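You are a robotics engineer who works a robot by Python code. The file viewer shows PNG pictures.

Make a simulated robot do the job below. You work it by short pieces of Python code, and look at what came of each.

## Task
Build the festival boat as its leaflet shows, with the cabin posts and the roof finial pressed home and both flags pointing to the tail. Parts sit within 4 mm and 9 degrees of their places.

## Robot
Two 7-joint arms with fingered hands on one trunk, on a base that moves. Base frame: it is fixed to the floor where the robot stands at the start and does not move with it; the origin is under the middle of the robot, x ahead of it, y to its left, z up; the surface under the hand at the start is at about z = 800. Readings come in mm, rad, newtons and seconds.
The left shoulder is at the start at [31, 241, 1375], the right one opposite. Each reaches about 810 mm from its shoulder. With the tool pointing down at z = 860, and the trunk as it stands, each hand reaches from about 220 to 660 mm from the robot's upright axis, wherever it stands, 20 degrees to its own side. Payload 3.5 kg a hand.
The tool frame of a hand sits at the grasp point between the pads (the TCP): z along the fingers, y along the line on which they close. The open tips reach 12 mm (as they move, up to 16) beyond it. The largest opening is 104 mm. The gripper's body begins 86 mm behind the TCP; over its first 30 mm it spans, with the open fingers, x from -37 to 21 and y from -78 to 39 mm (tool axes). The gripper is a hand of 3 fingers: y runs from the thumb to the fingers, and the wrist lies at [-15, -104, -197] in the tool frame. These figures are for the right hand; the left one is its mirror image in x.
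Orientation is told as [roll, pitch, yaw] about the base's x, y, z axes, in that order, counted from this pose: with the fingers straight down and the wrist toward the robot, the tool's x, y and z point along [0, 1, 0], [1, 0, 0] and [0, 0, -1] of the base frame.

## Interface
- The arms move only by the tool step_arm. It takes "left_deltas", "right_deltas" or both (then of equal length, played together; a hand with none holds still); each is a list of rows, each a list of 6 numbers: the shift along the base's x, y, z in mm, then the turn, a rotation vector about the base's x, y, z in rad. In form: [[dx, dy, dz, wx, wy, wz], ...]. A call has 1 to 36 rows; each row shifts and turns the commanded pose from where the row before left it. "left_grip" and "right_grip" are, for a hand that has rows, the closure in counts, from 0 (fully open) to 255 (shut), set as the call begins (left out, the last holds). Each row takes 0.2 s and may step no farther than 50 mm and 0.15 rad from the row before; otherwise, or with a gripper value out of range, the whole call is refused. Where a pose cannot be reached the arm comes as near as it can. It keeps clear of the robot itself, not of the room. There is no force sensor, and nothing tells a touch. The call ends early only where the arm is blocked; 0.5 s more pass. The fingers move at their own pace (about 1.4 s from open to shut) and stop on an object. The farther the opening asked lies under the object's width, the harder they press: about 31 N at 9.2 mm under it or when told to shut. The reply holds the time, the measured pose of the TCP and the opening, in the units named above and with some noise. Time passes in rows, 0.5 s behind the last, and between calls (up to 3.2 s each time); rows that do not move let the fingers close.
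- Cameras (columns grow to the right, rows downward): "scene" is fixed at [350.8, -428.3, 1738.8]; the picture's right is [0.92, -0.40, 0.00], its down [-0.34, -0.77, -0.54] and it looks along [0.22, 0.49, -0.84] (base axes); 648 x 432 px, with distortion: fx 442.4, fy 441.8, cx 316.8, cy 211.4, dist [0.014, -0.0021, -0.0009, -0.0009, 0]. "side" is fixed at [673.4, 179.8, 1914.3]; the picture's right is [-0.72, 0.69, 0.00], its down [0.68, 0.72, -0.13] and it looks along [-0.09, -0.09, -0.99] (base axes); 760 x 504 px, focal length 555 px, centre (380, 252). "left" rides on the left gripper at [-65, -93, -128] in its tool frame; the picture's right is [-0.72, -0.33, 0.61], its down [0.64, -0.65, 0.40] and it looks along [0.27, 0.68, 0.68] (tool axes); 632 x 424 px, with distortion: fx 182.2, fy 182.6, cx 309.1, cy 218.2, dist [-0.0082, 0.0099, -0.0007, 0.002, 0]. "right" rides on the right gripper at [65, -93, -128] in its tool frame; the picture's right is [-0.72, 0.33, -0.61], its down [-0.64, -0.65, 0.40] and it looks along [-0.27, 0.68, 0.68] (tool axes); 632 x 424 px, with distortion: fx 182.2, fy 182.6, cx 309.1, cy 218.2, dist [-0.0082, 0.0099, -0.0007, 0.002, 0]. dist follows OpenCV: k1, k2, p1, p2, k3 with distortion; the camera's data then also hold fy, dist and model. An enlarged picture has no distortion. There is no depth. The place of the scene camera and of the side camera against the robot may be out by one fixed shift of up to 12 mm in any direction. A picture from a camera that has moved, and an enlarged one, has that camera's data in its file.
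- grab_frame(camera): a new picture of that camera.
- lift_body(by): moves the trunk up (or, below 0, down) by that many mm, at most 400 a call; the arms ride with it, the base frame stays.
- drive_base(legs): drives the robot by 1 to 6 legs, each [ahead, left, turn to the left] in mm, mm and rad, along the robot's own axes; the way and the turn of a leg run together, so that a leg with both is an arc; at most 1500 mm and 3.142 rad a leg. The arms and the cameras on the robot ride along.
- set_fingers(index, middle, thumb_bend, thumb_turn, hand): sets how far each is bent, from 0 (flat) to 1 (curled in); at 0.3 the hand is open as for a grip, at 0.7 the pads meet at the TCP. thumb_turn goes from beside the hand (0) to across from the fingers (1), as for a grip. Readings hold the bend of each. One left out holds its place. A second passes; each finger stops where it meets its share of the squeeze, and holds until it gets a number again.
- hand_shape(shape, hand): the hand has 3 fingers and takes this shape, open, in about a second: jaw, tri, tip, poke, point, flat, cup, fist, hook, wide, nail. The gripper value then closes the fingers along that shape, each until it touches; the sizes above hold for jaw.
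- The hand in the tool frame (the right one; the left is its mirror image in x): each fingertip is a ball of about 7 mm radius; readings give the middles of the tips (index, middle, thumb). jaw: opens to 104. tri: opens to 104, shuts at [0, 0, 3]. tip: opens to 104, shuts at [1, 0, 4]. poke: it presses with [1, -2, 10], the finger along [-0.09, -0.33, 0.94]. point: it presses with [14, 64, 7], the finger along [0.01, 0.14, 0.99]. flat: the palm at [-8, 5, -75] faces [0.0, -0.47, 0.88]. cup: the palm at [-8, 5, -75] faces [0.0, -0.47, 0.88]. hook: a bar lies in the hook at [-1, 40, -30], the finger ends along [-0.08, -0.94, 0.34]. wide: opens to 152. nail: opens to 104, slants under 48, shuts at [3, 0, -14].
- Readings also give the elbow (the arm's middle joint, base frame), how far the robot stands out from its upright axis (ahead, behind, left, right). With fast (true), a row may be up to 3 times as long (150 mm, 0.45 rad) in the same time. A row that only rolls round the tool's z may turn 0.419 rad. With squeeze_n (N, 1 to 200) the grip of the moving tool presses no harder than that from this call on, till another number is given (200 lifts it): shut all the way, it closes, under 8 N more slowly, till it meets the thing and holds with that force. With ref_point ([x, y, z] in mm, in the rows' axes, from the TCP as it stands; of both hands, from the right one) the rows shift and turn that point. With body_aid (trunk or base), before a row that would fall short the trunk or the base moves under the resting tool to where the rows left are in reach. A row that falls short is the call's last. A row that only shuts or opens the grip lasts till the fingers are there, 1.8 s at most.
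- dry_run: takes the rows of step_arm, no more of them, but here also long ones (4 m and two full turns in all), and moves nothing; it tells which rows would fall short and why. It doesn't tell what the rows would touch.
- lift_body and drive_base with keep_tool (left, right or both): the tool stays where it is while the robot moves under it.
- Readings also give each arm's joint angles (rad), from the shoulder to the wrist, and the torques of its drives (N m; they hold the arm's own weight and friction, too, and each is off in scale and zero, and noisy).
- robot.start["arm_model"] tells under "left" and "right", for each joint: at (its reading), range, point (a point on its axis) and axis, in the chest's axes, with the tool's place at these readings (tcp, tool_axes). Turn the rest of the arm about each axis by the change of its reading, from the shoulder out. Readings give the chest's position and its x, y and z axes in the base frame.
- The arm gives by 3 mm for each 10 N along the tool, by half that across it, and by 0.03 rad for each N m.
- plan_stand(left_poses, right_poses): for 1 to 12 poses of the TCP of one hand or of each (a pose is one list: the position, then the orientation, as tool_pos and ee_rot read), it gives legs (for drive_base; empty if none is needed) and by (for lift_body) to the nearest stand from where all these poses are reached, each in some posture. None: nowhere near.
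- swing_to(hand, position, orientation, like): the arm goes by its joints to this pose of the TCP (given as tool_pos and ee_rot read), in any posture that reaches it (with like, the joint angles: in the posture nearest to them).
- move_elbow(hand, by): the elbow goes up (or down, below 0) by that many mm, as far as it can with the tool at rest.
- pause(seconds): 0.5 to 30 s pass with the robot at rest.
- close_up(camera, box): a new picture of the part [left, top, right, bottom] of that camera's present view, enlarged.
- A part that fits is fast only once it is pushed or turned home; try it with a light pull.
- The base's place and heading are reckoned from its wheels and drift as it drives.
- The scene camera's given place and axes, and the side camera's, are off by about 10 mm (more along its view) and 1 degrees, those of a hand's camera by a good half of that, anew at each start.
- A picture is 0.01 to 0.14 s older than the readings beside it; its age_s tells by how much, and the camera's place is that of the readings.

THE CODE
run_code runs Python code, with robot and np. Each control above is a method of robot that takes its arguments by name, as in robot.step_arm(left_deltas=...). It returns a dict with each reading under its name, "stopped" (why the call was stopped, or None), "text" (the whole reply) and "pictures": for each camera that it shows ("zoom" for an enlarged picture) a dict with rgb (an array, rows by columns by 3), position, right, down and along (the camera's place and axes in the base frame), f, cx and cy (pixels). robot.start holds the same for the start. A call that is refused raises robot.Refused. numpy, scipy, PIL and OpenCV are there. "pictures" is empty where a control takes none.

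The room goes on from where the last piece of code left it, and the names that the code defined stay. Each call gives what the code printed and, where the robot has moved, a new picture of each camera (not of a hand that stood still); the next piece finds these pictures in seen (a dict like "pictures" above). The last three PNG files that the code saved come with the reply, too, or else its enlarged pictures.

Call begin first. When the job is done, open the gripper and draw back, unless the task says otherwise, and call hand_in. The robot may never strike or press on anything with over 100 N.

Request:
begin()

```text
The code runs in /workdir/runs/start0.
time_s: 0.0
left_tool_pos: [380.2, 231.4, 1142.6]
left_ee_rot: [0.002, 0.0, 0.0]
left_gripper_width: 103.6
left_shape: jaw
left_bend: [0.3, 0.3, 0.3, 0.97]
left_fingertips: [[-5.4, 58.3, 2.9], [10.0, 58.9, 3.7], [0.0, -59.1, 2.6]]
left_joint angles: [0.361, 0.482, -0.209, 2.466, 0.412, -1.993, 0.55]
left_joint torques: [6.91, 2.52, 3.02, 1.8, -0.25, 0.54, 0.14]
left_elbow: [145.4, 376.9, 1130.3]
right_tool_pos: [423.6, -107.8, 1140.3]
right_ee_rot: [0.0, 0.0, 0.001]
right_gripper_width: 103.5
right_shape: jaw
right_bend: [0.3, 0.3, 0.3, 0.97]
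right_fingertips: [[5.3, 58.0, 2.2], [-11.2, 59.0, 3.3], [0.1, -58.4, 2.8]]
right_joint angles: [0.421, -0.152, -0.361, 2.206, -0.251, -2.0, 0.213]
right_joint torques: [10.71, -2.46, 0.07, 5.0, -0.13, 0.77, 0.03]
right_elbow: [168.1, -184.5, 1108.2]
trunk travel left (down, up): [-469.0, 285.0]
robot x, y, heading: [3.5, -3.0, -0.002]
stands out: [500.0, 240.0, 442.0, 301.0]
chest position: [11.2, 0.7, 1375.8]
chest axes: [[0.9995, 0.0, -0.032], [0.0, 1.0, 0.0], [0.032, 0.0, 0.9995]]
at 0 s; pictures: scene, right, left, side
```

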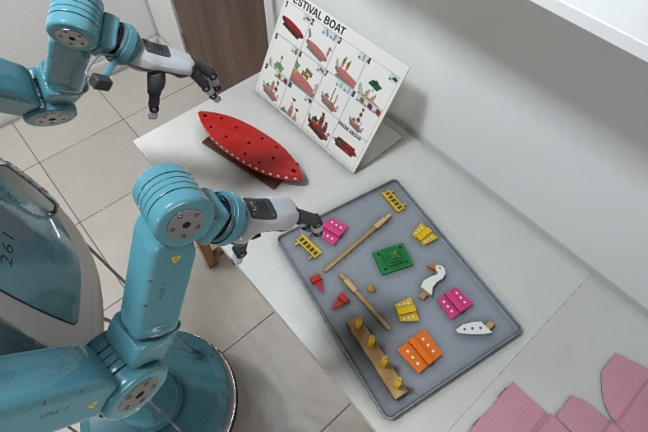

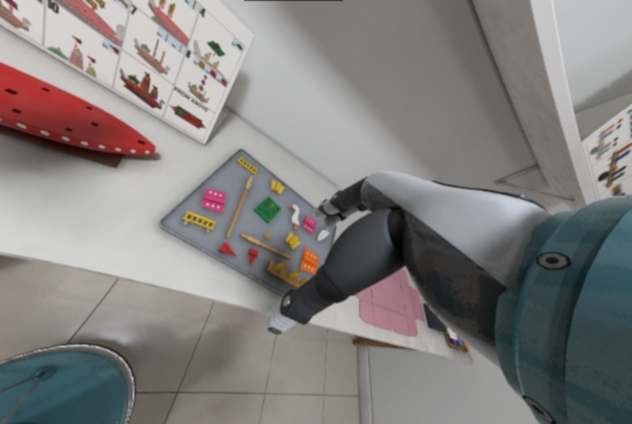

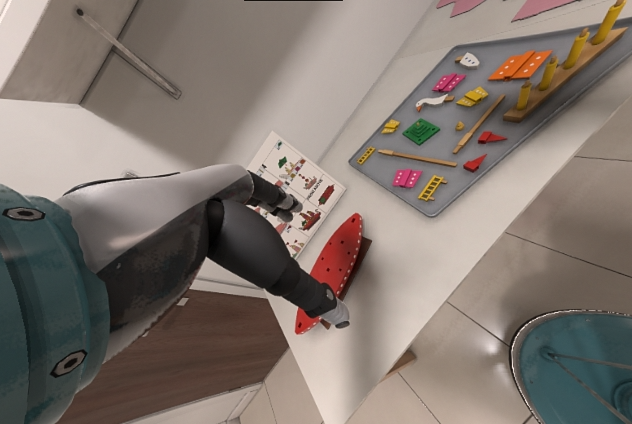

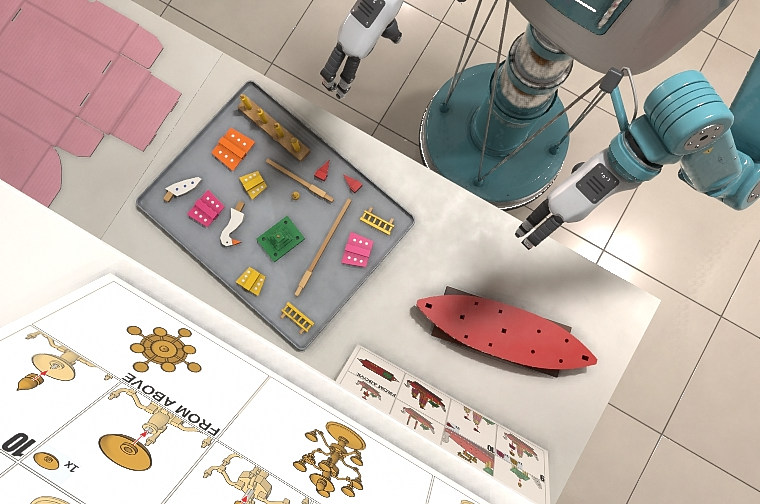

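```python
from PIL import Image
import os, json
def save(img, name):
    Image.fromarray(np.asarray(img).astype(np.uint8)).save(name)
def zoom(cam, box, name=None):
    r = robot.close_up(camera=cam, box=list(box))
    p = r['pictures']['zoom']
    if name: save(p['rgb'], name)
    return p
p=zoom('scene',[250,0,420,175],'z1.png')
print(p['rgb'].shape, {k:v for k,v in p.items() if k!='rgb'})
print(robot.start.keys())
print(robot.start['arm_model'])
print({k:v for k,v in robot.start['pictures']['right'].items() if k!='rgb'})
```

```text
(436, 648, 3) {'position': array([ 350.8, -428.3, 1738.8]), 'right': array([ 0.9158, -0.4015,  0.    ]), 'down': array([-0.3383, -0.7716, -0.5386]), 'along': array([ 0.2163,  0.4933, -0.8425]), 'f': 1106.9, 'cx': 278.3, 'cy': 527.2, 'age_s': 0.126}
dict_keys(['stopped', 'text', 'time_s', 'left_tool_pos', 'left_ee_rot', 'left_gripper_width', 'left_shape', 'left_bend', 'left_fingertips', 'left_joint angles', 'left_joint torques', 'left_elbow', 'right_tool_pos', 'right_ee_rot', 'right_gripper_width', 'right_shape', 'right_bend', 'right_fingertips', 'right_joint angles', 'right_joint torques', 'right_elbow', 'trunk travel left (down, up)', 'robot x, y, heading', 'stands out', 'chest position', 'chest axes', 'pictures', 'arm_model'])
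{'left': {'at': [0.36111, 0.48154, -0.20874, 2.46598, 0.41277, -1.99282, 0.54908], 'range': [[-1.15192, 2.96706], [-0.40143, 2.56563], [-2.56563, 2.56563], [0.03491, 2.51327], [-2.86234, 2.86234], [-2.00713, 2.00713], [-3.00197, 3.00197]], 'point': [[20.0, 173.5, 0.0], [20.0, 240.5, 0.0], [48.3, 282.4, -75.0], [141.7, 374.9, -242.7], [199.7, 336.7, -180.0], [265.8, 246.5, -27.2], [300.3, 246.5, -70.0]], 'axis': [[0.0, -1.0, 0.0], [0.9355, 0.0, 0.3533], [-0.3131, -0.4631, 0.8292], [-0.0337, -0.8671, -0.497], [-0.3492, 0.4762, -0.807], [-0.4065, -0.853, -0.3274], [-0.6271, -0.0001, 0.7789]], 'slides': [False, False, False, False, False, False, False], 'tcp': [376.5, 231.5, -221.0], 'tool_axes': [[0.0, 1.0, 0.0001], [0.9995, 0.0, 0.0321], [0.0321, 0.0001, -0.9995]]}, 'right': {'at': [0.41993, -0.15097, -0.36128, 2.20557, -0.2515, -2.00015, 0.21293], 'range': [[-1.15192, 2.96706], [-0.40143, 2.56563], [-2.56563, 2.56563], [0.03491, 2.51327], [-2.86234, 2.86234], [-2.00713, 2.00713], [-3.00197, 3.00197]], 'point': [[20.0, -173.5, 0.0], [20.0, -240.5, 0.0], [56.5, -226.9, -81.7], [165.5, -185.1, -259.9], [227.4, -158.5, -194.9], [309.1, -122.2, -28.0], [343.5, -122.2, -70.9]], 'axis': [[0.0, -1.0, 0.0], [-0.9131, 0.0, -0.4078], [0.4031, 0.1505, -0.9027], [0.3802, -0.9248, 0.0156], [0.4312, 0.1922, 0.8815], [0.1646, -0.9774, 0.1326], [0.6271, 0.0, -0.7789]], 'slides': [False, False, False, False, False, False, False], 'tcp': [419.8, -107.1, -221.8], 'tool_axes': [[-0.0001, 1.0, -0.0001], [0.9995, 0.0001, 0.032], [0.032, -0.0001, -0.9995]]}}
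{'position': array([ 330.3,  -41.3, 1268.1]), 'right': array([ 0.3271, -0.7182,  0.6142]), 'down': array([-0.6526, -0.6417, -0.4028]), 'along': array([ 0.6835, -0.2691, -0.6786]), 'f': 182.2, 'cx': 309.1, 'cy': 218.2, 'fy': 182.6, 'dist': array([-0.0082,  0.0099, -0.0007,  0.002 ,  0.    ]), 'model': 'radial', 'age_s': 0.129}
at 0 s; pictures: z1.png
```

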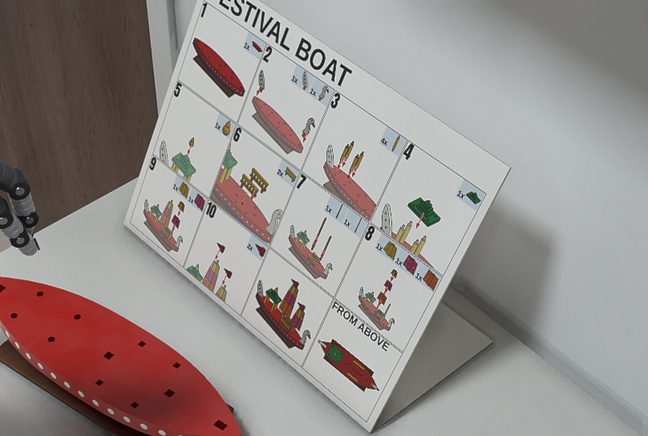

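```python
p=zoom('scene',[262,5,362,72],'z1.png')
p=zoom('scene',[315,38,415,125],'z2.png')
p=zoom('scene',[250,55,350,140],'z3.png')
```

```text
at 0 s; pictures: z1.png, z2.png, z3.png
```

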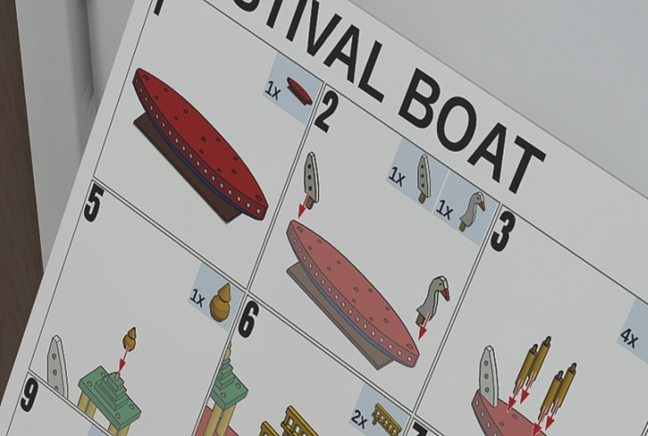

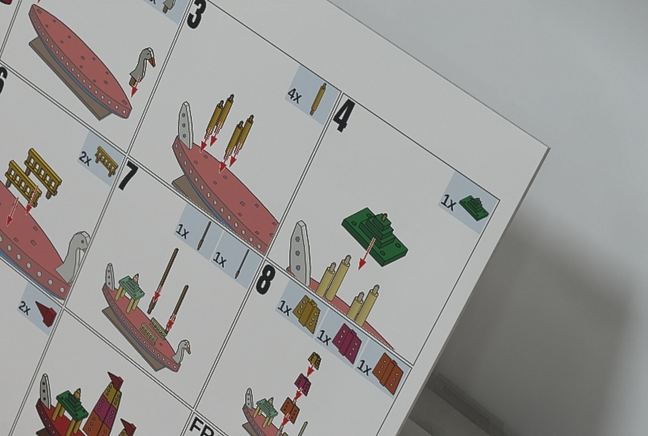

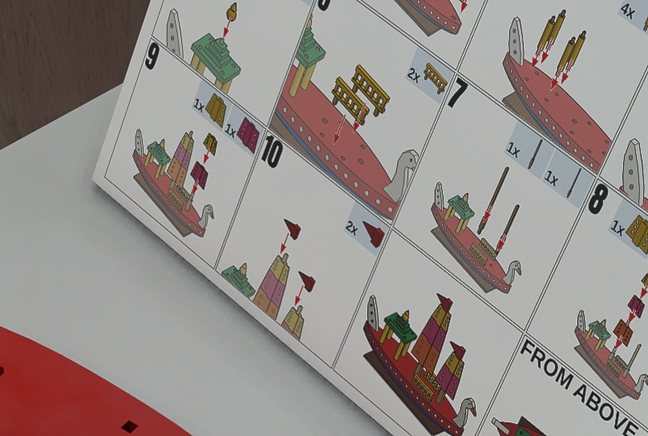

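```python
p=zoom('scene',[295,100,403,172],'z1.png')
p=zoom('side',[335,340,555,500],'z2.png')
p=zoom('side',[130,75,420,355],'z3.png')
```

```text
at 0 s; pictures: z1.png, z2.png, z3.png
```

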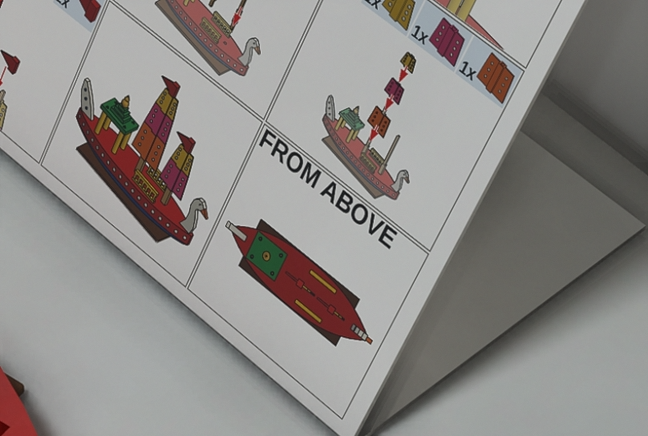

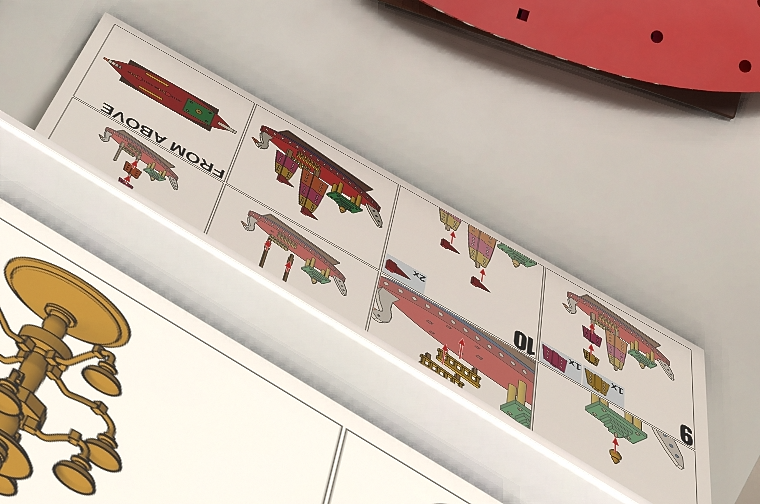

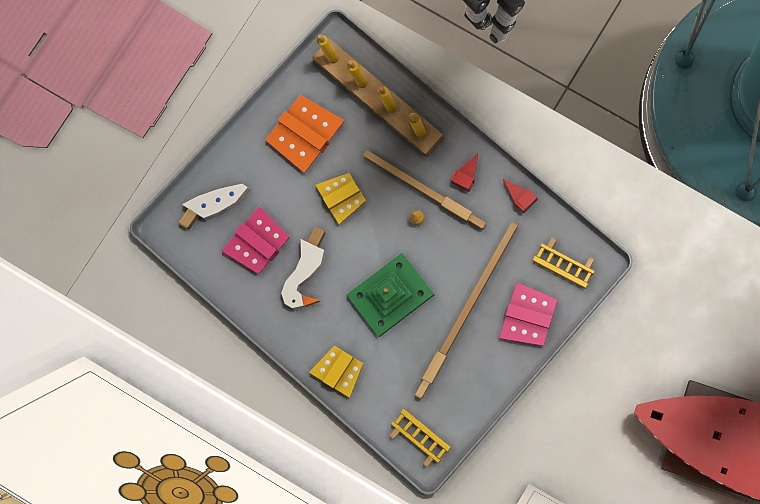

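```python
import time
p=zoom('side',[200,85,327,169],'z1.png')
p=zoom('side',[155,160,282,255],'z2.png')
p=zoom('side',[280,150,407,234],'z3.png')
```

```text
at 0 s; pictures: z1.png, z2.png, z3.png
```

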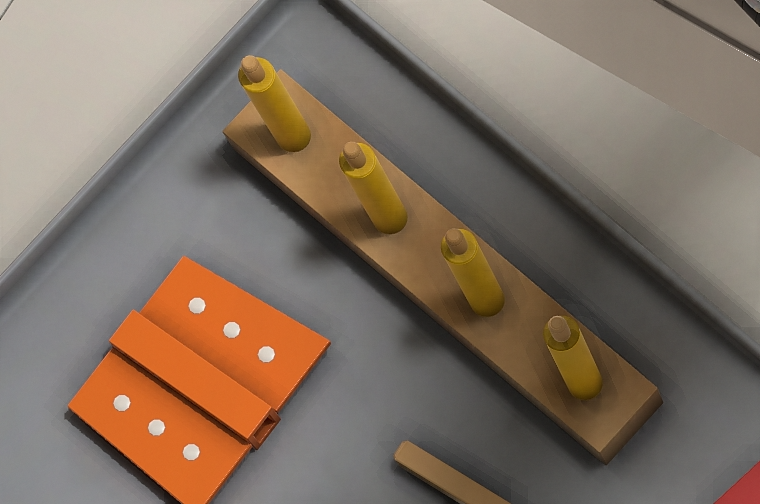

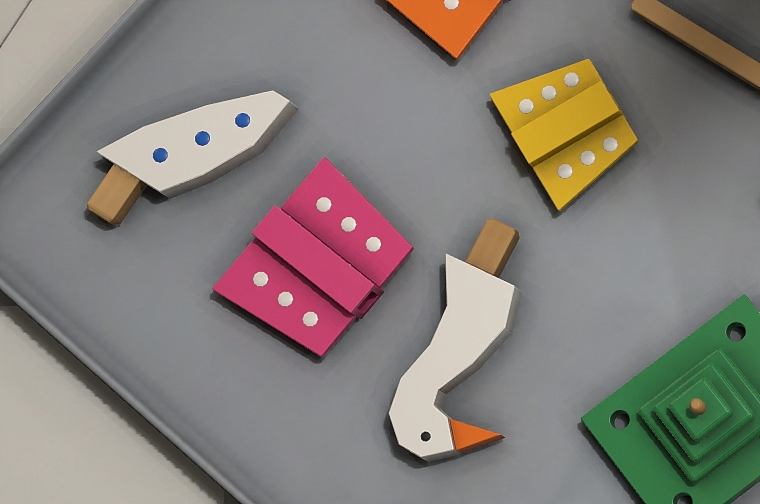

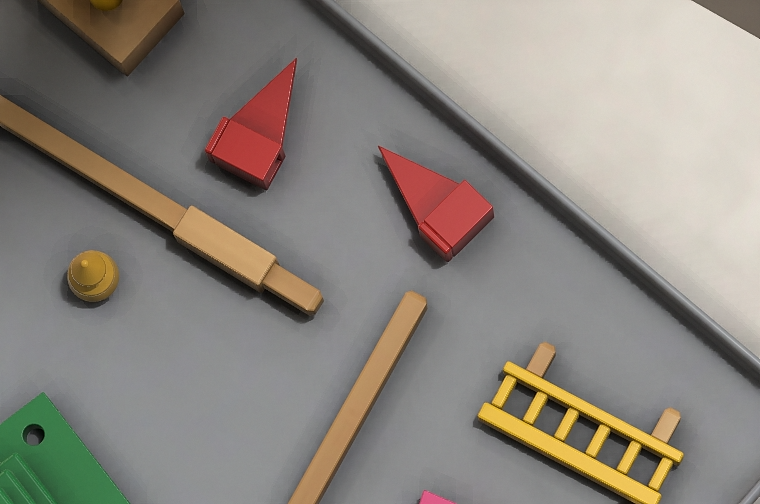

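```python
p=zoom('side',[225,210,352,294],'z1.png')
p=zoom('side',[250,262,377,346],'z2.png')
p=zoom('side',[405,270,610,400],'z3.png')
```

```text
at 0 s; pictures: z1.png, z2.png, z3.png
```

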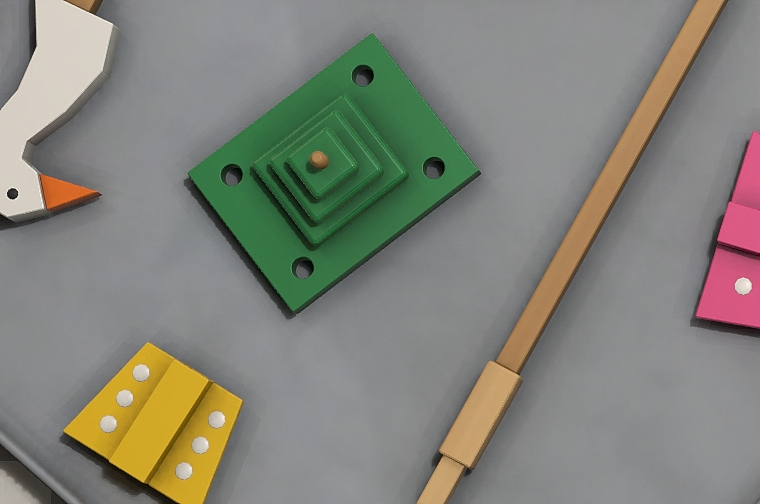

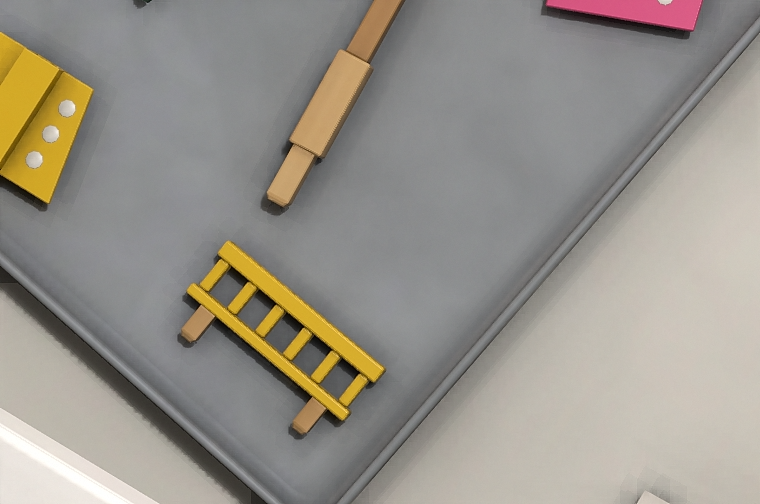

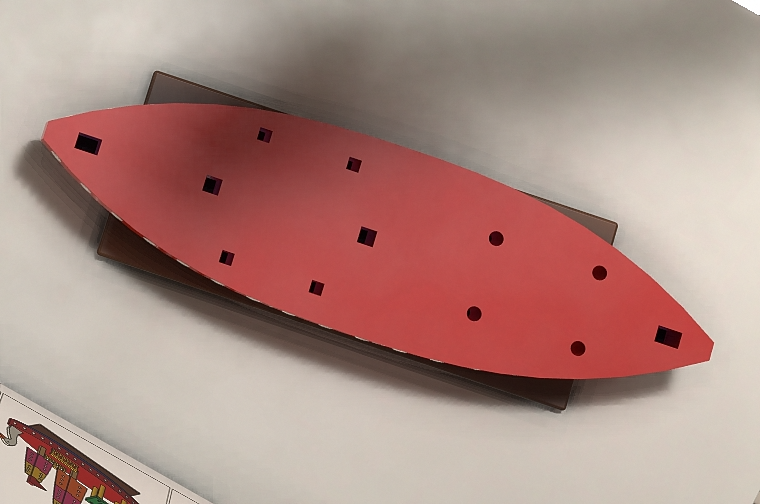

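```python
p=zoom('scene',[190,100,320,195],'z1.png')
p=zoom('scene',[285,180,445,300],'z2.png')
p=zoom('scene',[335,260,505,410],'z3.png')
```

```text
at 0 s; pictures: z1.png, z2.png, z3.png
```

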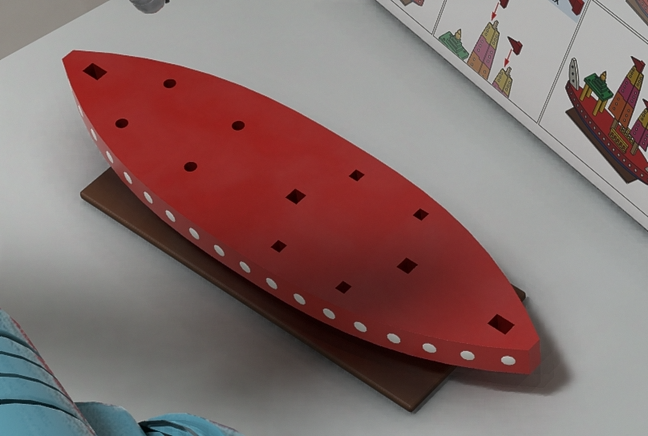

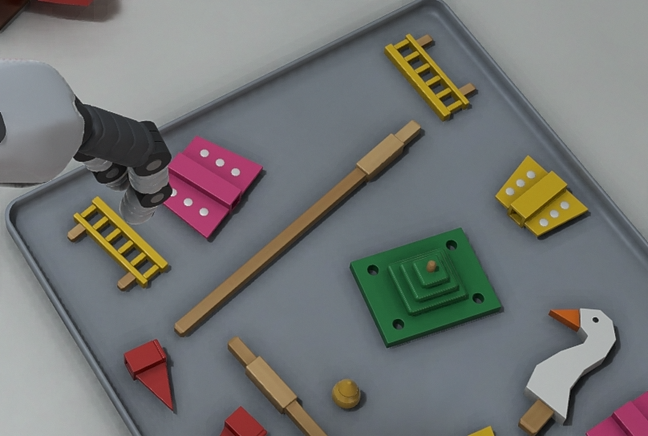

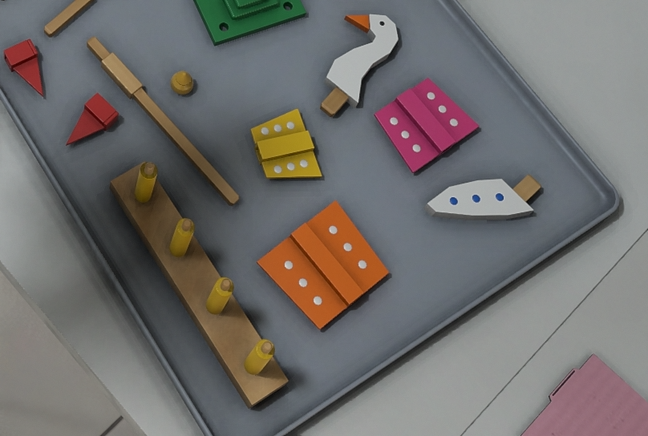

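```python
src = r'''
import numpy as np, cv2, pickle, os, time
from PIL import Image
from scipy.spatial.transform import Rotation as Rot
from scipy.optimize import least_squares
np.set_printoptions(precision=2, suppress=True, linewidth=160)
def save(img, name):
    Image.fromarray(np.asarray(img).astype(np.uint8)).save(name)
def zoom(cam, box, name=None):
    r = robot.close_up(camera=cam, box=[float(b) for b in box])
    p = dict(r['pictures']['zoom']); p['cam']=cam
    if name: save(p['rgb'], name)
    return p
def unit(v):
    v=np.asarray(v,float); return v/np.linalg.norm(v)
def camR(p):
    R=np.stack([p['right'],p['down'],p['along']],1)
    U,S,Vt=np.linalg.svd(R); return U@Vt
def norm_xy(p,uv):
    uv=np.asarray(uv,float).reshape(-1,2)
    K=np.array([[p['f'],0,p['cx']],[0,p.get('fy',p['f']),p['cy']],[0,0,1]])
    if p.get('dist') is not None:
        return cv2.undistortPoints(uv.reshape(-1,1,2),K,np.asarray(p['dist'],float)).reshape(-1,2)
    return (uv-K[:2,2])/[K[0,0],K[1,1]]
R0=np.array([[0,1,0],[1,0,0],[0,0,-1.]]).T
def rpy2R(rpy): return Rot.from_euler('xyz',rpy).as_matrix()@R0
def R2rpy(R): return Rot.from_matrix(R@R0.T).as_euler('xyz')
def RV(v): return Rot.from_rotvec(np.asarray(v,float)).as_matrix()
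def rv(R): return Rot.from_matrix(R).as_rotvec()
def tri_rays(rays):
    A=np.zeros((3,3));b=np.zeros(3)
    for o,d in rays:
        M=np.eye(3)-np.outer(d,d);A+=M;b+=M@o
    x=np.linalg.solve(A,b)
    return x,[float(np.linalg.norm(np.cross(x-o,d))) for o,d in rays]
'''
open('tb0.py','w').write(src); exec(src)
def ray0(p,uv):
    n=norm_xy(p,uv)[0]; return np.array(p['position']), unit(camR(p)@np.array([n[0],n[1],1]))
S=robot.start['pictures']
zs=zoom('side',[405,270,610,400]); zc=zoom('scene',[190,100,320,195])
print({k:v for k,v in zs.items() if k!='rgb'}, zs['rgb'].shape)
pairs={'bow':((88,144),(501,324)),'stern':((668,337),(94,71)),'fore':((212,185),(407,265)),'main':((367,236),(296,196)),
'p1':((496,238),(190,167)),'p2':((599,272),(122,123)),'p3':((578,348),(169,83)),'p4':((474,313),(238,125)),
'r1':((264,134),(343,287)),'r2':((353,164),(278,246)),'r3':((226,258),(421,214)),'r4':((316,288),(356,175))}
for k,(a,b) in pairs.items():
    print(k,*tri_rays([ray0(zs,a),ray0(zc,b)]))
for k,(a,b) in {'tray1':((251,82),(390,420)),'tray2':((414,220),(279,238)),'tray3':((301,351),(395,180)),'tray4':((136,204),(523,332)),'tablecorner':((661,299),(134,141)),'leafBR':((359,346),(353,173))}.items():
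    print(k,*tri_rays([ray0(S['side'],a),ray0(S['scene'],b)]))
print(list(seen.keys()) if 'seen' in globals() else None)
```

```text
{'position': array([ 673.4,  179.8, 1914.3]), 'right': array([-0.72,  0.69,  0.  ]), 'down': array([ 0.68,  0.72, -0.13]), 'along': array([-0.09, -0.09, -0.99]), 'f': 2056.4, 'cx': -92.7, 'cy': -55.7, 'age_s': 0.14, 'cam': 'side'} (504, 760, 3)
bow [578.11 221.65 854.97] [5.441139259779008, 5.441139259779368]
stern [429.42 496.33 852.59] [8.564669629000305, 8.564669629000218]
fore [546.09 280.61 855.27] [6.133237029297369, 6.133237029297356]
main [506.34 353.82 854.6 ] [6.671497379572712, 6.67149737957263]
p1 [458.21 400.64 852.59] [7.41490452669875, 7.41490452669861]
p2 [432.14 448.97 853.03] [7.783586527806615, 7.783586527806488]
p3 [467.22 468.09 853.74] [8.123012679622288, 8.123012679622217]
p4 [493.71 418.95 854.64] [7.483657364314137, 7.483657364314048]
r1 [508.22 280.6  854.52] [6.238808356983829, 6.238808356983793]
r2 [485.25 323.26 853.81] [6.8524601179500095, 6.8524601179500495]
r3 [566.7  311.88 855.72] [6.416265123705993, 6.4162651237060535]
r4 [543.5  354.48 855.16] [7.052962774986912, 7.052962774986811]
tray1 [ 525.2  -372.93  805.87] [3.1694603502077863, 3.169460350207769]
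tray2 [477.96  78.3  814.63] [3.244094897868708, 3.2440948978687643]
tray3 [815.85 114.73 819.62] [5.772328921347635, 5.772328921347953]
tray4 [ 866.81 -337.43  809.17] [0.9215079236602914, 0.9215079236603745]
tablecorner [224.37 535.75 799.11] [6.9215592216900665, 6.921559221690098]
leafBR [729.   184.92 810.67] [4.692160370734758, 4.692160370734847]
['scene', 'right', 'left', 'side']
at 0 s; pictures: 018_zoom.png, 019_zoom.png
```

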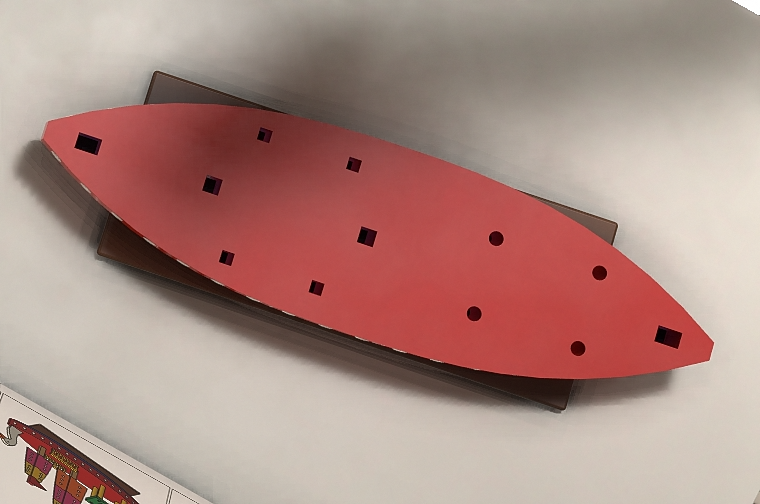

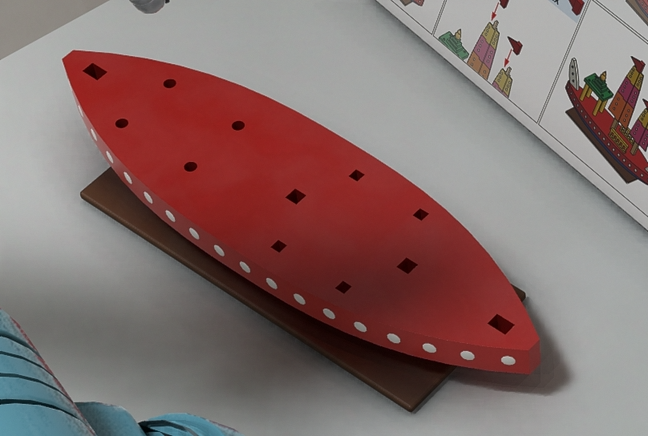

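```python
t=time.time()
L=[]
for i in range(8):
    r=robot.pause(seconds=0.5)
    L.append(np.r_[r['right_tool_pos'],np.array(r['right_ee_rot'])*1000,r['left_tool_pos'],np.array(r['left_ee_rot'])*1000,r['robot x, y, heading']])
print(np.array(L)); print(time.time()-t)
print(r['text'])
t=time.time()
p=zoom('right',[160,145,340,300],'z1.png'); print(time.time()-t, p['position'],p['f'])
p=zoom('left',[280,200,400,340],'z2.png'); print(p['position'])
p=zoom('left',[350,90,510,210],'z3.png'); print(p['position'])
def on_z0(p,uv,z):
    o,d=ray0(p,uv); return o+d*(z-o[2])/d[2]
for uv in [(661,299),(400,156),(130,0),(552,500)]: print(on_z0(S['side'],uv,800))
print('shelf', [ray0(S['scene'],uv) for uv in [(535,0),(647,58)]])
```

```text
[[ 423.6 -107.8 1140.3    0.     0.     1.   380.2  231.4 1142.6    2.     0.     0.     3.5   -3.    -0. ]
 [ 423.6 -107.8 1140.3    0.     0.     1.   380.2  231.4 1142.6    2.     0.     0.     3.5   -3.    -0. ]
 [ 423.6 -107.8 1140.3    0.     0.     1.   380.2  231.4 1142.6    2.     0.     0.     3.5   -3.    -0. ]
 [ 423.6 -107.8 1140.3    0.     0.     1.   380.2  231.4 1142.6    2.     0.     0.     3.5   -3.    -0. ]
 [ 423.6 -107.8 1140.3    0.     0.     1.   380.2  231.4 1142.6    2.     0.     0.     3.5   -3.    -0. ]
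 [ 423.6 -107.8 1140.3    0.     0.     1.   380.2  231.4 1142.6    2.     0.     0.     3.5   -3.    -0. ]
 [ 423.6 -107.8 1140.3    0.     0.     1.   380.2  231.4 1142.6    2.     0.     0.     3.5   -3.    -0. ]
 [ 423.6 -107.8 1140.3    0.     0.     1.   380.2  231.4 1142.6    2.     0.     0.     3.5   -3.    -0. ]]
2.7797434329986572
time_s: 4.1
left_tool_pos: [380.2, 231.4, 1142.6]
left_ee_rot: [0.002, 0.0, 0.0]
left_gripper_width: 103.6
left_shape: jaw
left_bend: [0.3, 0.3, 0.3, 0.97]
left_fingertips: [[-5.4, 58.3, 2.9], [10.0, 58.9, 3.7], [0.0, -59.1, 2.6]]
left_joint angles: [0.361, 0.482, -0.209, 2.466, 0.412, -1.993, 0.55]
left_joint torques: [7.14, 2.47, 3.04, 1.9, -0.25, 0.53, 0.13]
left_elbow: [145.4, 376.9, 1130.3]
right_tool_pos: [423.6, -107.8, 1140.3]
right_ee_rot: [0.0, 0.0, 0.001]
right_gripper_width: 103.5
right_shape: jaw
right_bend: [0.3, 0.3, 0.3, 0.97]
right_fingertips: [[5.3, 58.0, 2.2], [-11.2, 59.0, 3.3], [0.1, -58.4, 2.8]]
right_joint angles: [0.421, -0.152, -0.361, 2.206, -0.251, -2.0, 0.213]
right_joint torques: [10.18, -2.44, -0.04, 5.03, -0.12, 0.82, 0.0]
right_elbow: [168.1, -184.5, 1108.2]
trunk travel left (down, up): [-469.0, 285.0]
robot x, y, heading: [3.5, -3.0, -0.002]
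stands out: [500.0, 240.0, 442.0, 301.0]
chest position: [11.2, 0.7, 1375.8]
chest axes: [[0.9995, 0.0, -0.032], [0.0, 1.0, 0.0], [0.032, 0.0, 0.9995]]
1.1931381225585938 [ 330.3  -41.3 1268.1] 494.5
[ 287.9  165.9 1271.1]
[ 287.9  165.9 1271.1]
[231.78 532.42 800.  ]
[405.71 -41.26 800.  ]
[ 586.56 -691.61  800.  ]
[665.72 649.3  800.  ]
shelf [(array([ 350.8, -428.3, 1738.8]), array([ 0.68,  0.55, -0.48])), (array([ 350.8, -428.3, 1738.8]), array([ 0.78,  0.36, -0.51]))]
at 4 s; pictures: scene, side, z1.png, z2.png, z3.png
```

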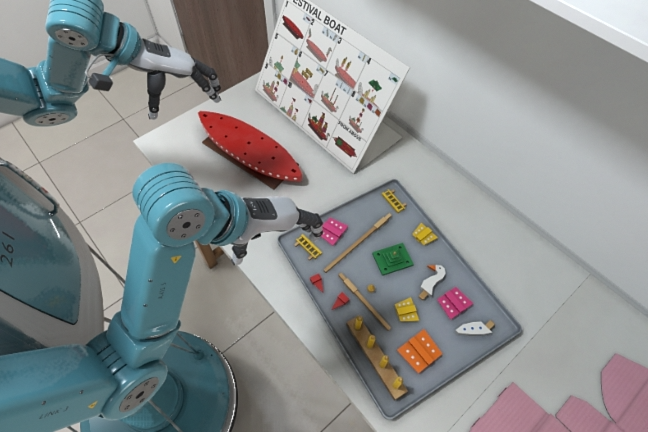

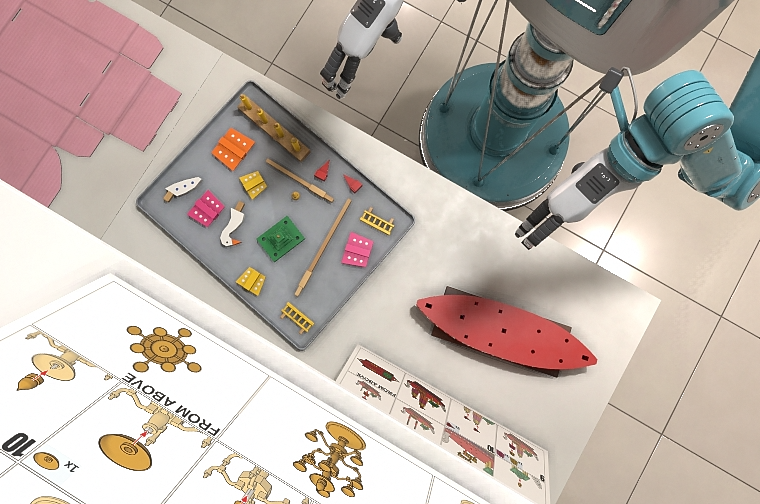

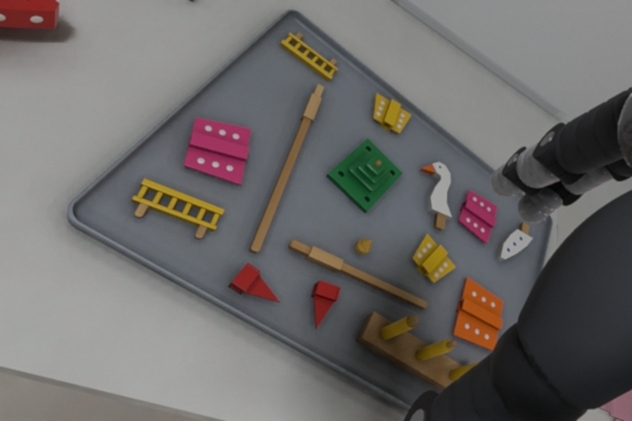

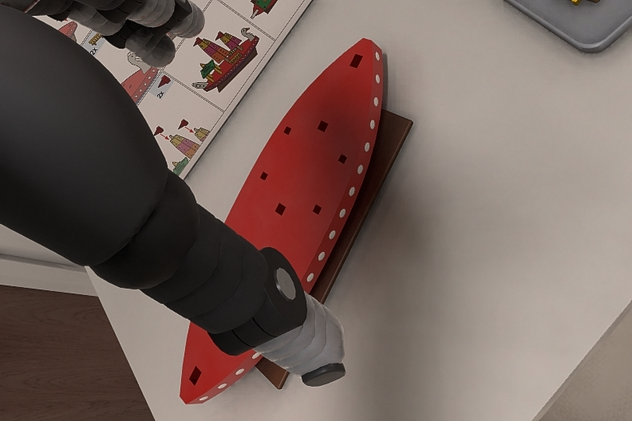

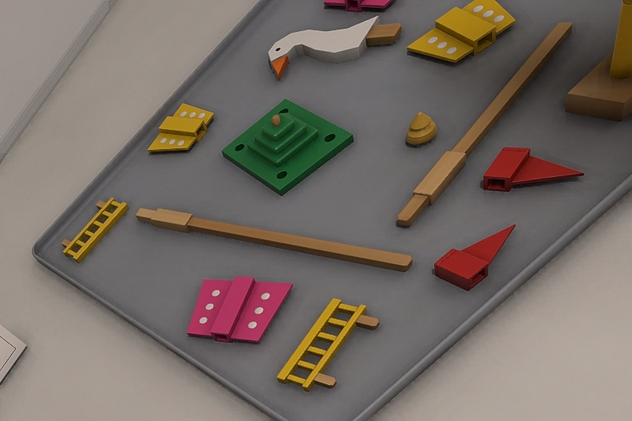

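```python
src = r'''
CAL={c:np.zeros(6) for c in ['scene','side','left','right']}   # rotvec (camera axes), shift (camera axes)
WR=np.eye(3); WT=np.zeros(3)    # world = WR @ reading + WT  (base drift)
def campose(p,cal=None):
    c=(cal or CAL)[p['cam']]; R=camR(p); o=np.array(p['position'],float)
    o=o+R@c[3:]; R=R@RV(c[:3])
    if p['cam'] in ('left','right'):
        wr,wt=p.get('W',(WR,WT)); o=wr@o+wt; R=wr@R
    return o,R
def ray(p,uv):
    o,R=campose(p); n=norm_xy(p,uv)[0]; return o,unit(R@np.array([n[0],n[1],1]))
def on_z(p,uv,z):
    o,d=ray(p,uv); return o+d*(z-o[2])/d[2]
def on_plane(p,uv,P,n):
    o,d=ray(p,uv); return o+d*((np.asarray(P)-o)@n)/(d@n)
def tri(*obs): return tri_rays([ray(p,uv) for p,uv in obs])
def proj(p,X,pose=None):
    o,R=pose or campose(p); X=np.asarray(X,float); Y=(X.reshape(-1,3)-o)@R
    x=Y[:,0]/Y[:,2]; y=Y[:,1]/Y[:,2]
    if p.get('dist') is not None:
        k1,k2,p1,p2,k3=p['dist']; r2=x*x+y*y; s=1+k1*r2+k2*r2*r2+k3*r2**3
        x,y=x*s+2*p1*x*y+p2*(r2+2*x*x), y*s+p1*(r2+2*y*y)+2*p2*x*y
    uv=np.stack([p['f']*x+p['cx'],p.get('fy',p['f'])*y+p['cy']],1)
    return uv[0] if X.ndim==1 else uv
def zoom(cam, box, name=None):
    r = robot.close_up(camera=cam, box=[float(b) for b in box])
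    p = dict(r['pictures']['zoom']); p['cam']=cam; p['W']=(WR.copy(),WT.copy())
    if name: save(p['rgb'], name)
    return p
def frame(cam):
    r=robot.grab_frame(camera=cam); p=dict(r['pictures'][cam]); p['cam']=cam; p['W']=(WR.copy(),WT.copy()); return p
FULL={c:dict(robot.start['pictures'][c],cam=c) for c in ['scene','side','left','right']}
def look(cam,X,mag=6,name=None,full=None):
    f=full or (FULL[cam] if cam in('scene','side') else frame(cam))
    H,W=f['rgb'].shape[:2]; u,v=proj(f,np.asarray(X,float)); w,h=W/mag/2,H/mag/2
    u=np.clip(u,w,W-w); v=np.clip(v,h,H-h)
    return zoom(cam,[u-w,v-h,u+w,v+h],name)
def blob(p,uv,rad,kind,search=2.0):
    im=p['rgb'].astype(float); H,W=im.shape[:2]; k=int(rad*(search+1.3))+3
    u0,v0=int(round(uv[0])),int(round(uv[1]))
    if u0-k<0 or v0-k<0 or u0+k>=W or v0+k>=H: return None
    w=im[v0-k:v0+k+1,u0-k:u0+k+1]
    if kind=='dot': g=w.min(2)/(w.max(2)+5); 
    elif kind=='hole': g=-w[...,0]
    g=cv2.GaussianBlur(g,(0,0),0.7)
    if kind=='dot': g2=cv2.GaussianBlur(w.min(2),(0,0),0.7); lo,hi=np.percentile(g2,15),g2.max(); m=(g>0.6)&(g2>lo+0.45*(hi-lo))
    else: lo=np.median(g); hi=np.percentile(g,99); m=g>lo+0.45*(hi-lo)
    n,lab,st,ce=cv2.connectedComponentsWithStats(m.astype(np.uint8))
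    best=None
    for i in range(1,n):
        x,y,ww,hh,a=st[i]
        if x==0 or y==0 or x+ww==2*k+1 or y+hh==2*k+1: continue
        if not(0.3<a/(np.pi*rad*rad)<1.7) or a<0.45*ww*hh: continue
        d=np.linalg.norm(ce[i]-k)
        if d<search*rad and(best is None or d<best[0]): best=(d,ce[i]+[u0-k,v0-k])
    return None if best is None else best[1]
def tiny(): save(np.zeros((8,8,3)),'t.png')
'''
open('tb1.py','w').write(src); exec(src)
zs=zoom('side',[405,270,610,400]); zc=zoom('scene',[190,100,320,195]); zl=zoom('left',[280,200,400,340])
zl2=zoom('left',[350,90,510,210]); zr=zoom('right',[160,145,340,300]); zs2=zoom('side',[130,75,420,355]); zc2=zoom('scene',[285,180,445,300]); zc3=zoom('scene',[335,260,505,410])
man=[]
for k,(a,b) in pairs.items(): man+= [(k,zs,a),(k,zc,b)]
for k,a in dict(bow=(356,61),fore=(322,126),main=(280,209),r1=(343,159),r2=(317,209),r3=(287,131),r4=(264,176),stern=(195,375)).items(): man.append((k,zl,a))
man+=[('pin',zl2,(276,117)),('pin',zr,(379,162)),('pin',zs2,(386,290)),('pin',zc2,(433,264)),
('pb',zl2,(260,310)),('pb',zr,(215,164)),('pb',zs2,(534,299.5)),('pb',zc2,(188,202)),
('pb2',zl2,(209,306)),('pb2',zr,(222,132)),('pb2',zs2,(525,332)),('pb2',zc2,(220,162)),
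('tl',zr,(518,243)),('tl',zs2,(218,200)),('tl',zc3,(477,199)),
('or',zr,(483,299)),('or',zs2,(292,146)),('or',zc3,(348,247))]
def bundle(obs,X0,wpose=False):
    names=list(X0); cams=['scene','side','left','right']
    N=[norm_xy(p,uv)[0] for k,p,uv in obs]; idx={k:i for i,k in enumerate(names)}
    def f(x):
        cal={c:x[6*i:6*i+6] for i,c in enumerate(cams)}; X=x[24:].reshape(-1,3); out=[]; cache={}
        for (k,p,uv),n in zip(obs,N):
            if id(p) not in cache: cache[id(p)]=campose(p,cal)
            o,R=cache[id(p)]; Y=(X[idx[k]]-o)@R; out+=list((Y[:2]-n*Y[2])/0.5)
        for c in cams:
            s=(0.017,15) if c in('scene','side') else (0.009,5)
            out+=list(cal[c][:3]/s[0])+list(cal[c][3:]/s[1])
        return np.array(out)
    x0=np.r_[np.concatenate([CAL[c] for c in cams]),np.concatenate([X0[k] for k in names])]
    s=least_squares(f,x0,x_scale='jac')
    for i,c in enumerate(cams): CAL[c]=s.x[6*i:6*i+6]
    return {k:s.x[24+3*i:27+3*i] for i,k in enumerate(names)}, s.fun[:2*len(obs)].reshape(-1,2)*0.5
X0={k:tri(*[(p,uv) for kk,p,uv in man if kk==k])[0] for k in dict.fromkeys(m[0] for m in man)}
X1,res=bundle(man,X0)
print(np.abs(res).max(), res.std()); 
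for c in CAL: print(c,np.degrees(CAL[c][:3]),CAL[c][3:])
for k in X1: print(k,X1[k])
tiny()
```

```text
0.9270418224399606 0.25859188110265346
scene [-0.33  1.06  0.5 ] [-9.83 -2.46 13.07]
side [-0.6  -0.77  0.28] [ 12.76 -11.47  -2.6 ]
left [-0.03  0.27  0.41] [1.36 4.45 1.81]
right [ 0.13 -0.68 -0.34] [ 6.99 -2.34  1.11]
bow [583.98 218.57 848.51]
stern [438.61 494.13 844.67]
fore [552.64 277.95 848.39]
main [513.68 351.54 847.  ]
p1 [466.2  398.34 845.21]
p2 [440.74 446.74 845.44]
p3 [475.86 466.19 845.12]
p4 [501.77 416.93 846.22]
r1 [514.67 277.96 847.78]
r2 [492.37 320.57 847.37]
r3 [573.53 309.79 847.15]
r4 [550.84 352.13 846.8 ]
pin [701.72 -82.88 842.23]
pb [590.23  32.79 814.25]
pb2 [622.84  51.72 813.82]
tl [ 769.14 -295.54  823.5 ]
or [ 667.92 -285.52  815.78]
at 4 s; pictures: t.png
```

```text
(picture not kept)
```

```python
src = r'''
ST={'r':robot.start}
LOG=[]
def upd(r):
    if 'left_tool_pos' in r: ST['r']=r
    if r.get('stopped'): print('STOPPED:',r['stopped'])
    return r
def pose(h,r=None):
    r=r or ST['r']; return WR@np.array(r[h+'_tool_pos'],float)+WT, WR@rpy2R(r[h+'_ee_rot'])
def toread(p,R): return WR.T@(np.asarray(p,float)-WT), WR.T@R
def state(hs=('left','right')):
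    r=ST['r']
    for h in ([hs] if isinstance(hs,str) else hs):
        p,R=pose(h); print(h,p,'rpy',np.degrees(R2rpy(R)),'w',r[h+'_gripper_width'],r[h+'_shape'],'q',np.array(r[h+'_joint angles']),'tips',r[h+'_fingertips'])
    print('base',r['robot x, y, heading'],'chest',r['chest position'],'trunk',r['trunk travel left (down, up)'])
def rows_for(p0,R0_,p1,R1,step=25,astep=0.1,n=None,ease=True):
    d=WR.T@(np.asarray(p1,float)-p0); w=WR.T@rv(R1@R0_.T)
    n=n or max(1,int(np.ceil(max(np.linalg.norm(d)/step,np.linalg.norm(w)/astep))))
    return [list(np.r_[d,w]/n)]*n
def play(h,rows,grip=None,**kw):
    r=None
    for i in range(0,len(rows),36):
        a={h+'_deltas':[[float(x) for x in row] for row in rows[i:i+36]]}
        if grip is not None and i==0: a[h+'_grip']=int(grip)
        r=upd(robot.step_arm(**a,**kw))
        if r.get('stopped'): break
    return r
def move(h,p=None,R=None,step=25,astep=0.1,grip=None,**kw):
    p0,R_=pose(h); p=p0 if p is None else np.asarray(p,float); R=R_ if R is None else R
    r=play(h,rows_for(p0,R_,p,R,step,astep),grip,**kw)
    p1,R1=pose(h); e=np.linalg.norm(p1-p); a=np.degrees(np.linalg.norm(rv(R1@R.T)))
    if e>2.5 or a>1.5: print('move off by',p1-p,'deg %.1f'%a)
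    return r
def rel(h,d=(0,0,0),w=(0,0,0),step=10,astep=0.08,grip=None,about=None,**kw):
    d=WR.T@np.asarray(d,float); w=WR.T@np.asarray(w,float)
    n=max(1,int(np.ceil(max(np.linalg.norm(d)/step,np.linalg.norm(w)/astep))))
    if about is not None: kw['ref_point']=[float(x) for x in WR.T@(np.asarray(about)-pose(h)[0])]
    return play(h,[list(np.r_[d,w]/n)]*n,grip,**kw)
def grip(h,g,n=1,**kw): return play(h,[[0]*6]*n,g,**kw)
def D(roll=0,pitch=0,yaw=0): return rpy2R(np.radians([roll,pitch,yaw]))
AM=robot.start['arm_model']
def chest(r=None):
    r=r or ST['r']; C=np.array(r['chest axes'],float).T; U,S_,Vt=np.linalg.svd(C)
    return WR@np.array(r['chest position'],float)+WT, WR@(U@Vt)
def fk(h,q,ch=None,full=False):
    m=AM[h]; c,C=ch or chest(); R=C.copy(); t=c.copy(); P=[];A=[]
    for i in range(7):
        a=np.array(m['axis'][i]); a/=np.linalg.norm(a); pt=np.array(m['point'][i]); P.append(R@pt+t); A.append(R@a)
        th=q[i]-m['at'][i]; K=np.array([[0,-a[2],a[1]],[a[2],0,-a[0]],[-a[1],a[0],0]]); Q=np.eye(3)+np.sin(th)*K+(1-np.cos(th))*K@K
        t=t+R@(pt-Q@pt); R=R@Q
    p=R@np.array(m['tcp'])+t; T=R@np.array(m['tool_axes']).T
    return (p,T,np.array(P),np.array(A)) if full else (p,T)
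def ik(h,p,R,q0,ch=None,it=60,marg=0.04,center=0.0):
    rg=np.array(AM[h]['range']); lo,hi=rg[:,0]+marg,rg[:,1]-marg; q=np.clip(np.array(q0,float),lo,hi); ch=ch or chest()
    for k in range(it):
        pp,T,P,A=fk(h,q,ch,True); e=np.r_[(p-pp)/300,rv(R@T.T)]
        if np.linalg.norm(e)<1e-3 and (center==0 or k>it//2): break
        J=np.vstack([np.cross(A,pp-P).T/300,A.T]); W=np.ones(7)
        for _ in range(2):
            Jw=J*W; dq=W*(Jw.T@np.linalg.solve(Jw@Jw.T+2e-3*np.eye(6),e))
            bad=((q<=lo+1e-6)&(dq<0))|((q>=hi-1e-6)&(dq>0))
            if not bad.any(): break
            W[bad]=0
        if center and k<it-12:
            g=-((q-(lo+hi)/2)/((hi-lo)/2))**5; N=np.eye(7)-np.linalg.pinv(J)@J; dq=dq+center*N@g
        s=np.abs(dq).max(); q=np.clip(q+dq*min(1,0.4/max(s,1e-9)),lo,hi)
    pp,T=fk(h,q,ch); return q,np.linalg.norm(p-pp)+300*np.linalg.norm(rv(R@T.T))
def margin(h,q):
    rg=np.array(AM[h]['range']); return np.minimum(q-rg[:,0],rg[:,1]-q).min()
def ik_all(h,p,R,ch=None,n=12,seed=0):
    rs=np.random.RandomState(seed); rg=np.array(AM[h]['range']); out=[]
    for i in range(n):
        q0=ST['r'][h+'_joint angles'] if i==0 else rs.uniform(rg[:,0],rg[:,1])*0.7
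        q,e=ik(h,np.asarray(p,float),R,q0,ch,center=0.3)
        if e<2 and not any(np.abs(q-o).max()<0.3 for o in out): out.append(q)
    return sorted(out,key=lambda q:-margin(h,q))
def swing(h,p,R,like=None):
    pr,Rr=toread(p,R); a=dict(hand=h,position=[float(x) for x in pr],orientation=[float(x) for x in R2rpy(Rr)])
    if like is not None: a['like']=[float(x) for x in like]
    return upd(robot.swing_to(**a))
def dry(h,*wps):
    p0,R_=pose(h); rows=[]
    for p,R in wps:
        rows+=rows_for(p0,R_,p,R,n=max(1,min(6,36//len(wps)))); p0,R_=np.asarray(p,float),R
    r=robot.dry_run(**{h+'_deltas':[[float(x) for x in row] for row in rows]}); print(r['text']); return r
'''
open('tb2.py','w').write(src); exec(src)
upd(robot.pause(seconds=0.5))
for h in ['left','right']:
    print(fk(h,ST['r'][h+'_joint angles'],full=True)[2], fk(h,ST['r'][h+'_joint angles'])[0]-pose(h)[0])
F=FULL
# shelf edge
def plane(p,a,b):
    o,d1=ray(p,a);_,d2=ray(p,b);n=unit(np.cross(d1,d2));return n,n@o
n1,c1=plane(F['scene'],(535,0),(647,58)); n2,c2=plane(F['side'],(0,180),(470,500))
for y in(-300,0,400): print('shelf',np.linalg.solve(np.array([n1,n2,[0,1,0]]),[c1,c2,y]))
print('leaf BR',tri((F['scene'],(353,173)),(F['side'],(359,346))),'BL',tri((F['scene'],(256,90)),(F['side'],(547,447))))
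print('leaf TR',tri((F['scene'],(408,67)),(F['right'],(255,33))))
for uv in [(661,299),(400,156),(130,0)]: print(on_z(F['side'],uv,800))
dry('right',([480,-60,1000],D(0,0,0)))
dry('left',([400,380,1000],D(0,0,0)))
tiny()
```

```text
[[  31.19  174.2  1375.16]
 [  31.19  241.2  1375.16]
 [  57.06  283.14 1299.31]
 [ 145.01  375.72 1128.73]
 [ 205.    337.48 1189.51]
 [ 275.98  247.2  1340.06]
 [ 309.09  247.26 1296.18]] [0.24 1.   0.21]
[[  31.19 -172.8  1375.16]
 [  31.19 -239.8  1375.16]
 [  65.14 -226.11 1292.38]
 [ 168.56 -184.1  1110.94]
 [ 232.42 -157.57 1174.05]
 [ 319.18 -121.46 1338.41]
 [ 352.25 -121.37 1294.48]] [0.3  1.8  1.05]
shelf [ 860.84 -300.   1418.1 ]
shelf [ 794.63    0.   1403.69]
shelf [ 706.35  400.   1384.49]
leaf BR (array([736.06, 181.39, 801.33]), [0.487938593930119, 0.4879385939301483]) BL (array([608.52, 569.63, 809.4 ]), [2.2451287278352883, 2.245128727834999])
leaf TR (array([ 865.03,  216.03, 1074.69]), [0.2764011535470338, 0.27640115354694567])
[237.01 531.12 800.  ]
[407.53 -41.82 800.  ]
[ 585.98 -696.19  800.  ]
every row is in reach
right fingertips at the last pose, as now bent (base frame): [[538.0, -53.0, 997.0], [539.0, -70.0, 996.0], [421.0, -59.0, 998.0]]
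every row is in reach
left fingertips at the last pose, as now bent (base frame): [[459.0, 374.0, 997.0], [460.0, 391.0, 996.0], [342.0, 380.0, 998.0]]
at 5 s; pictures: scene, side, t.png
```

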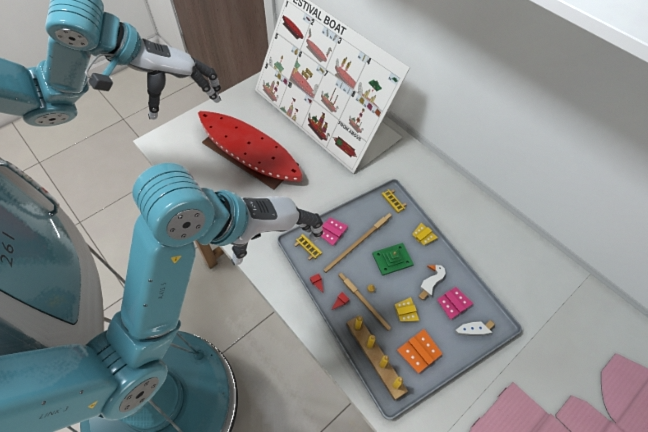

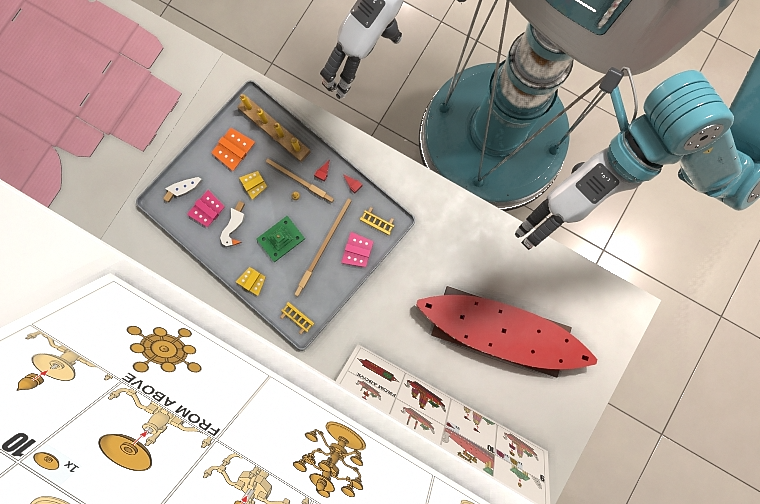

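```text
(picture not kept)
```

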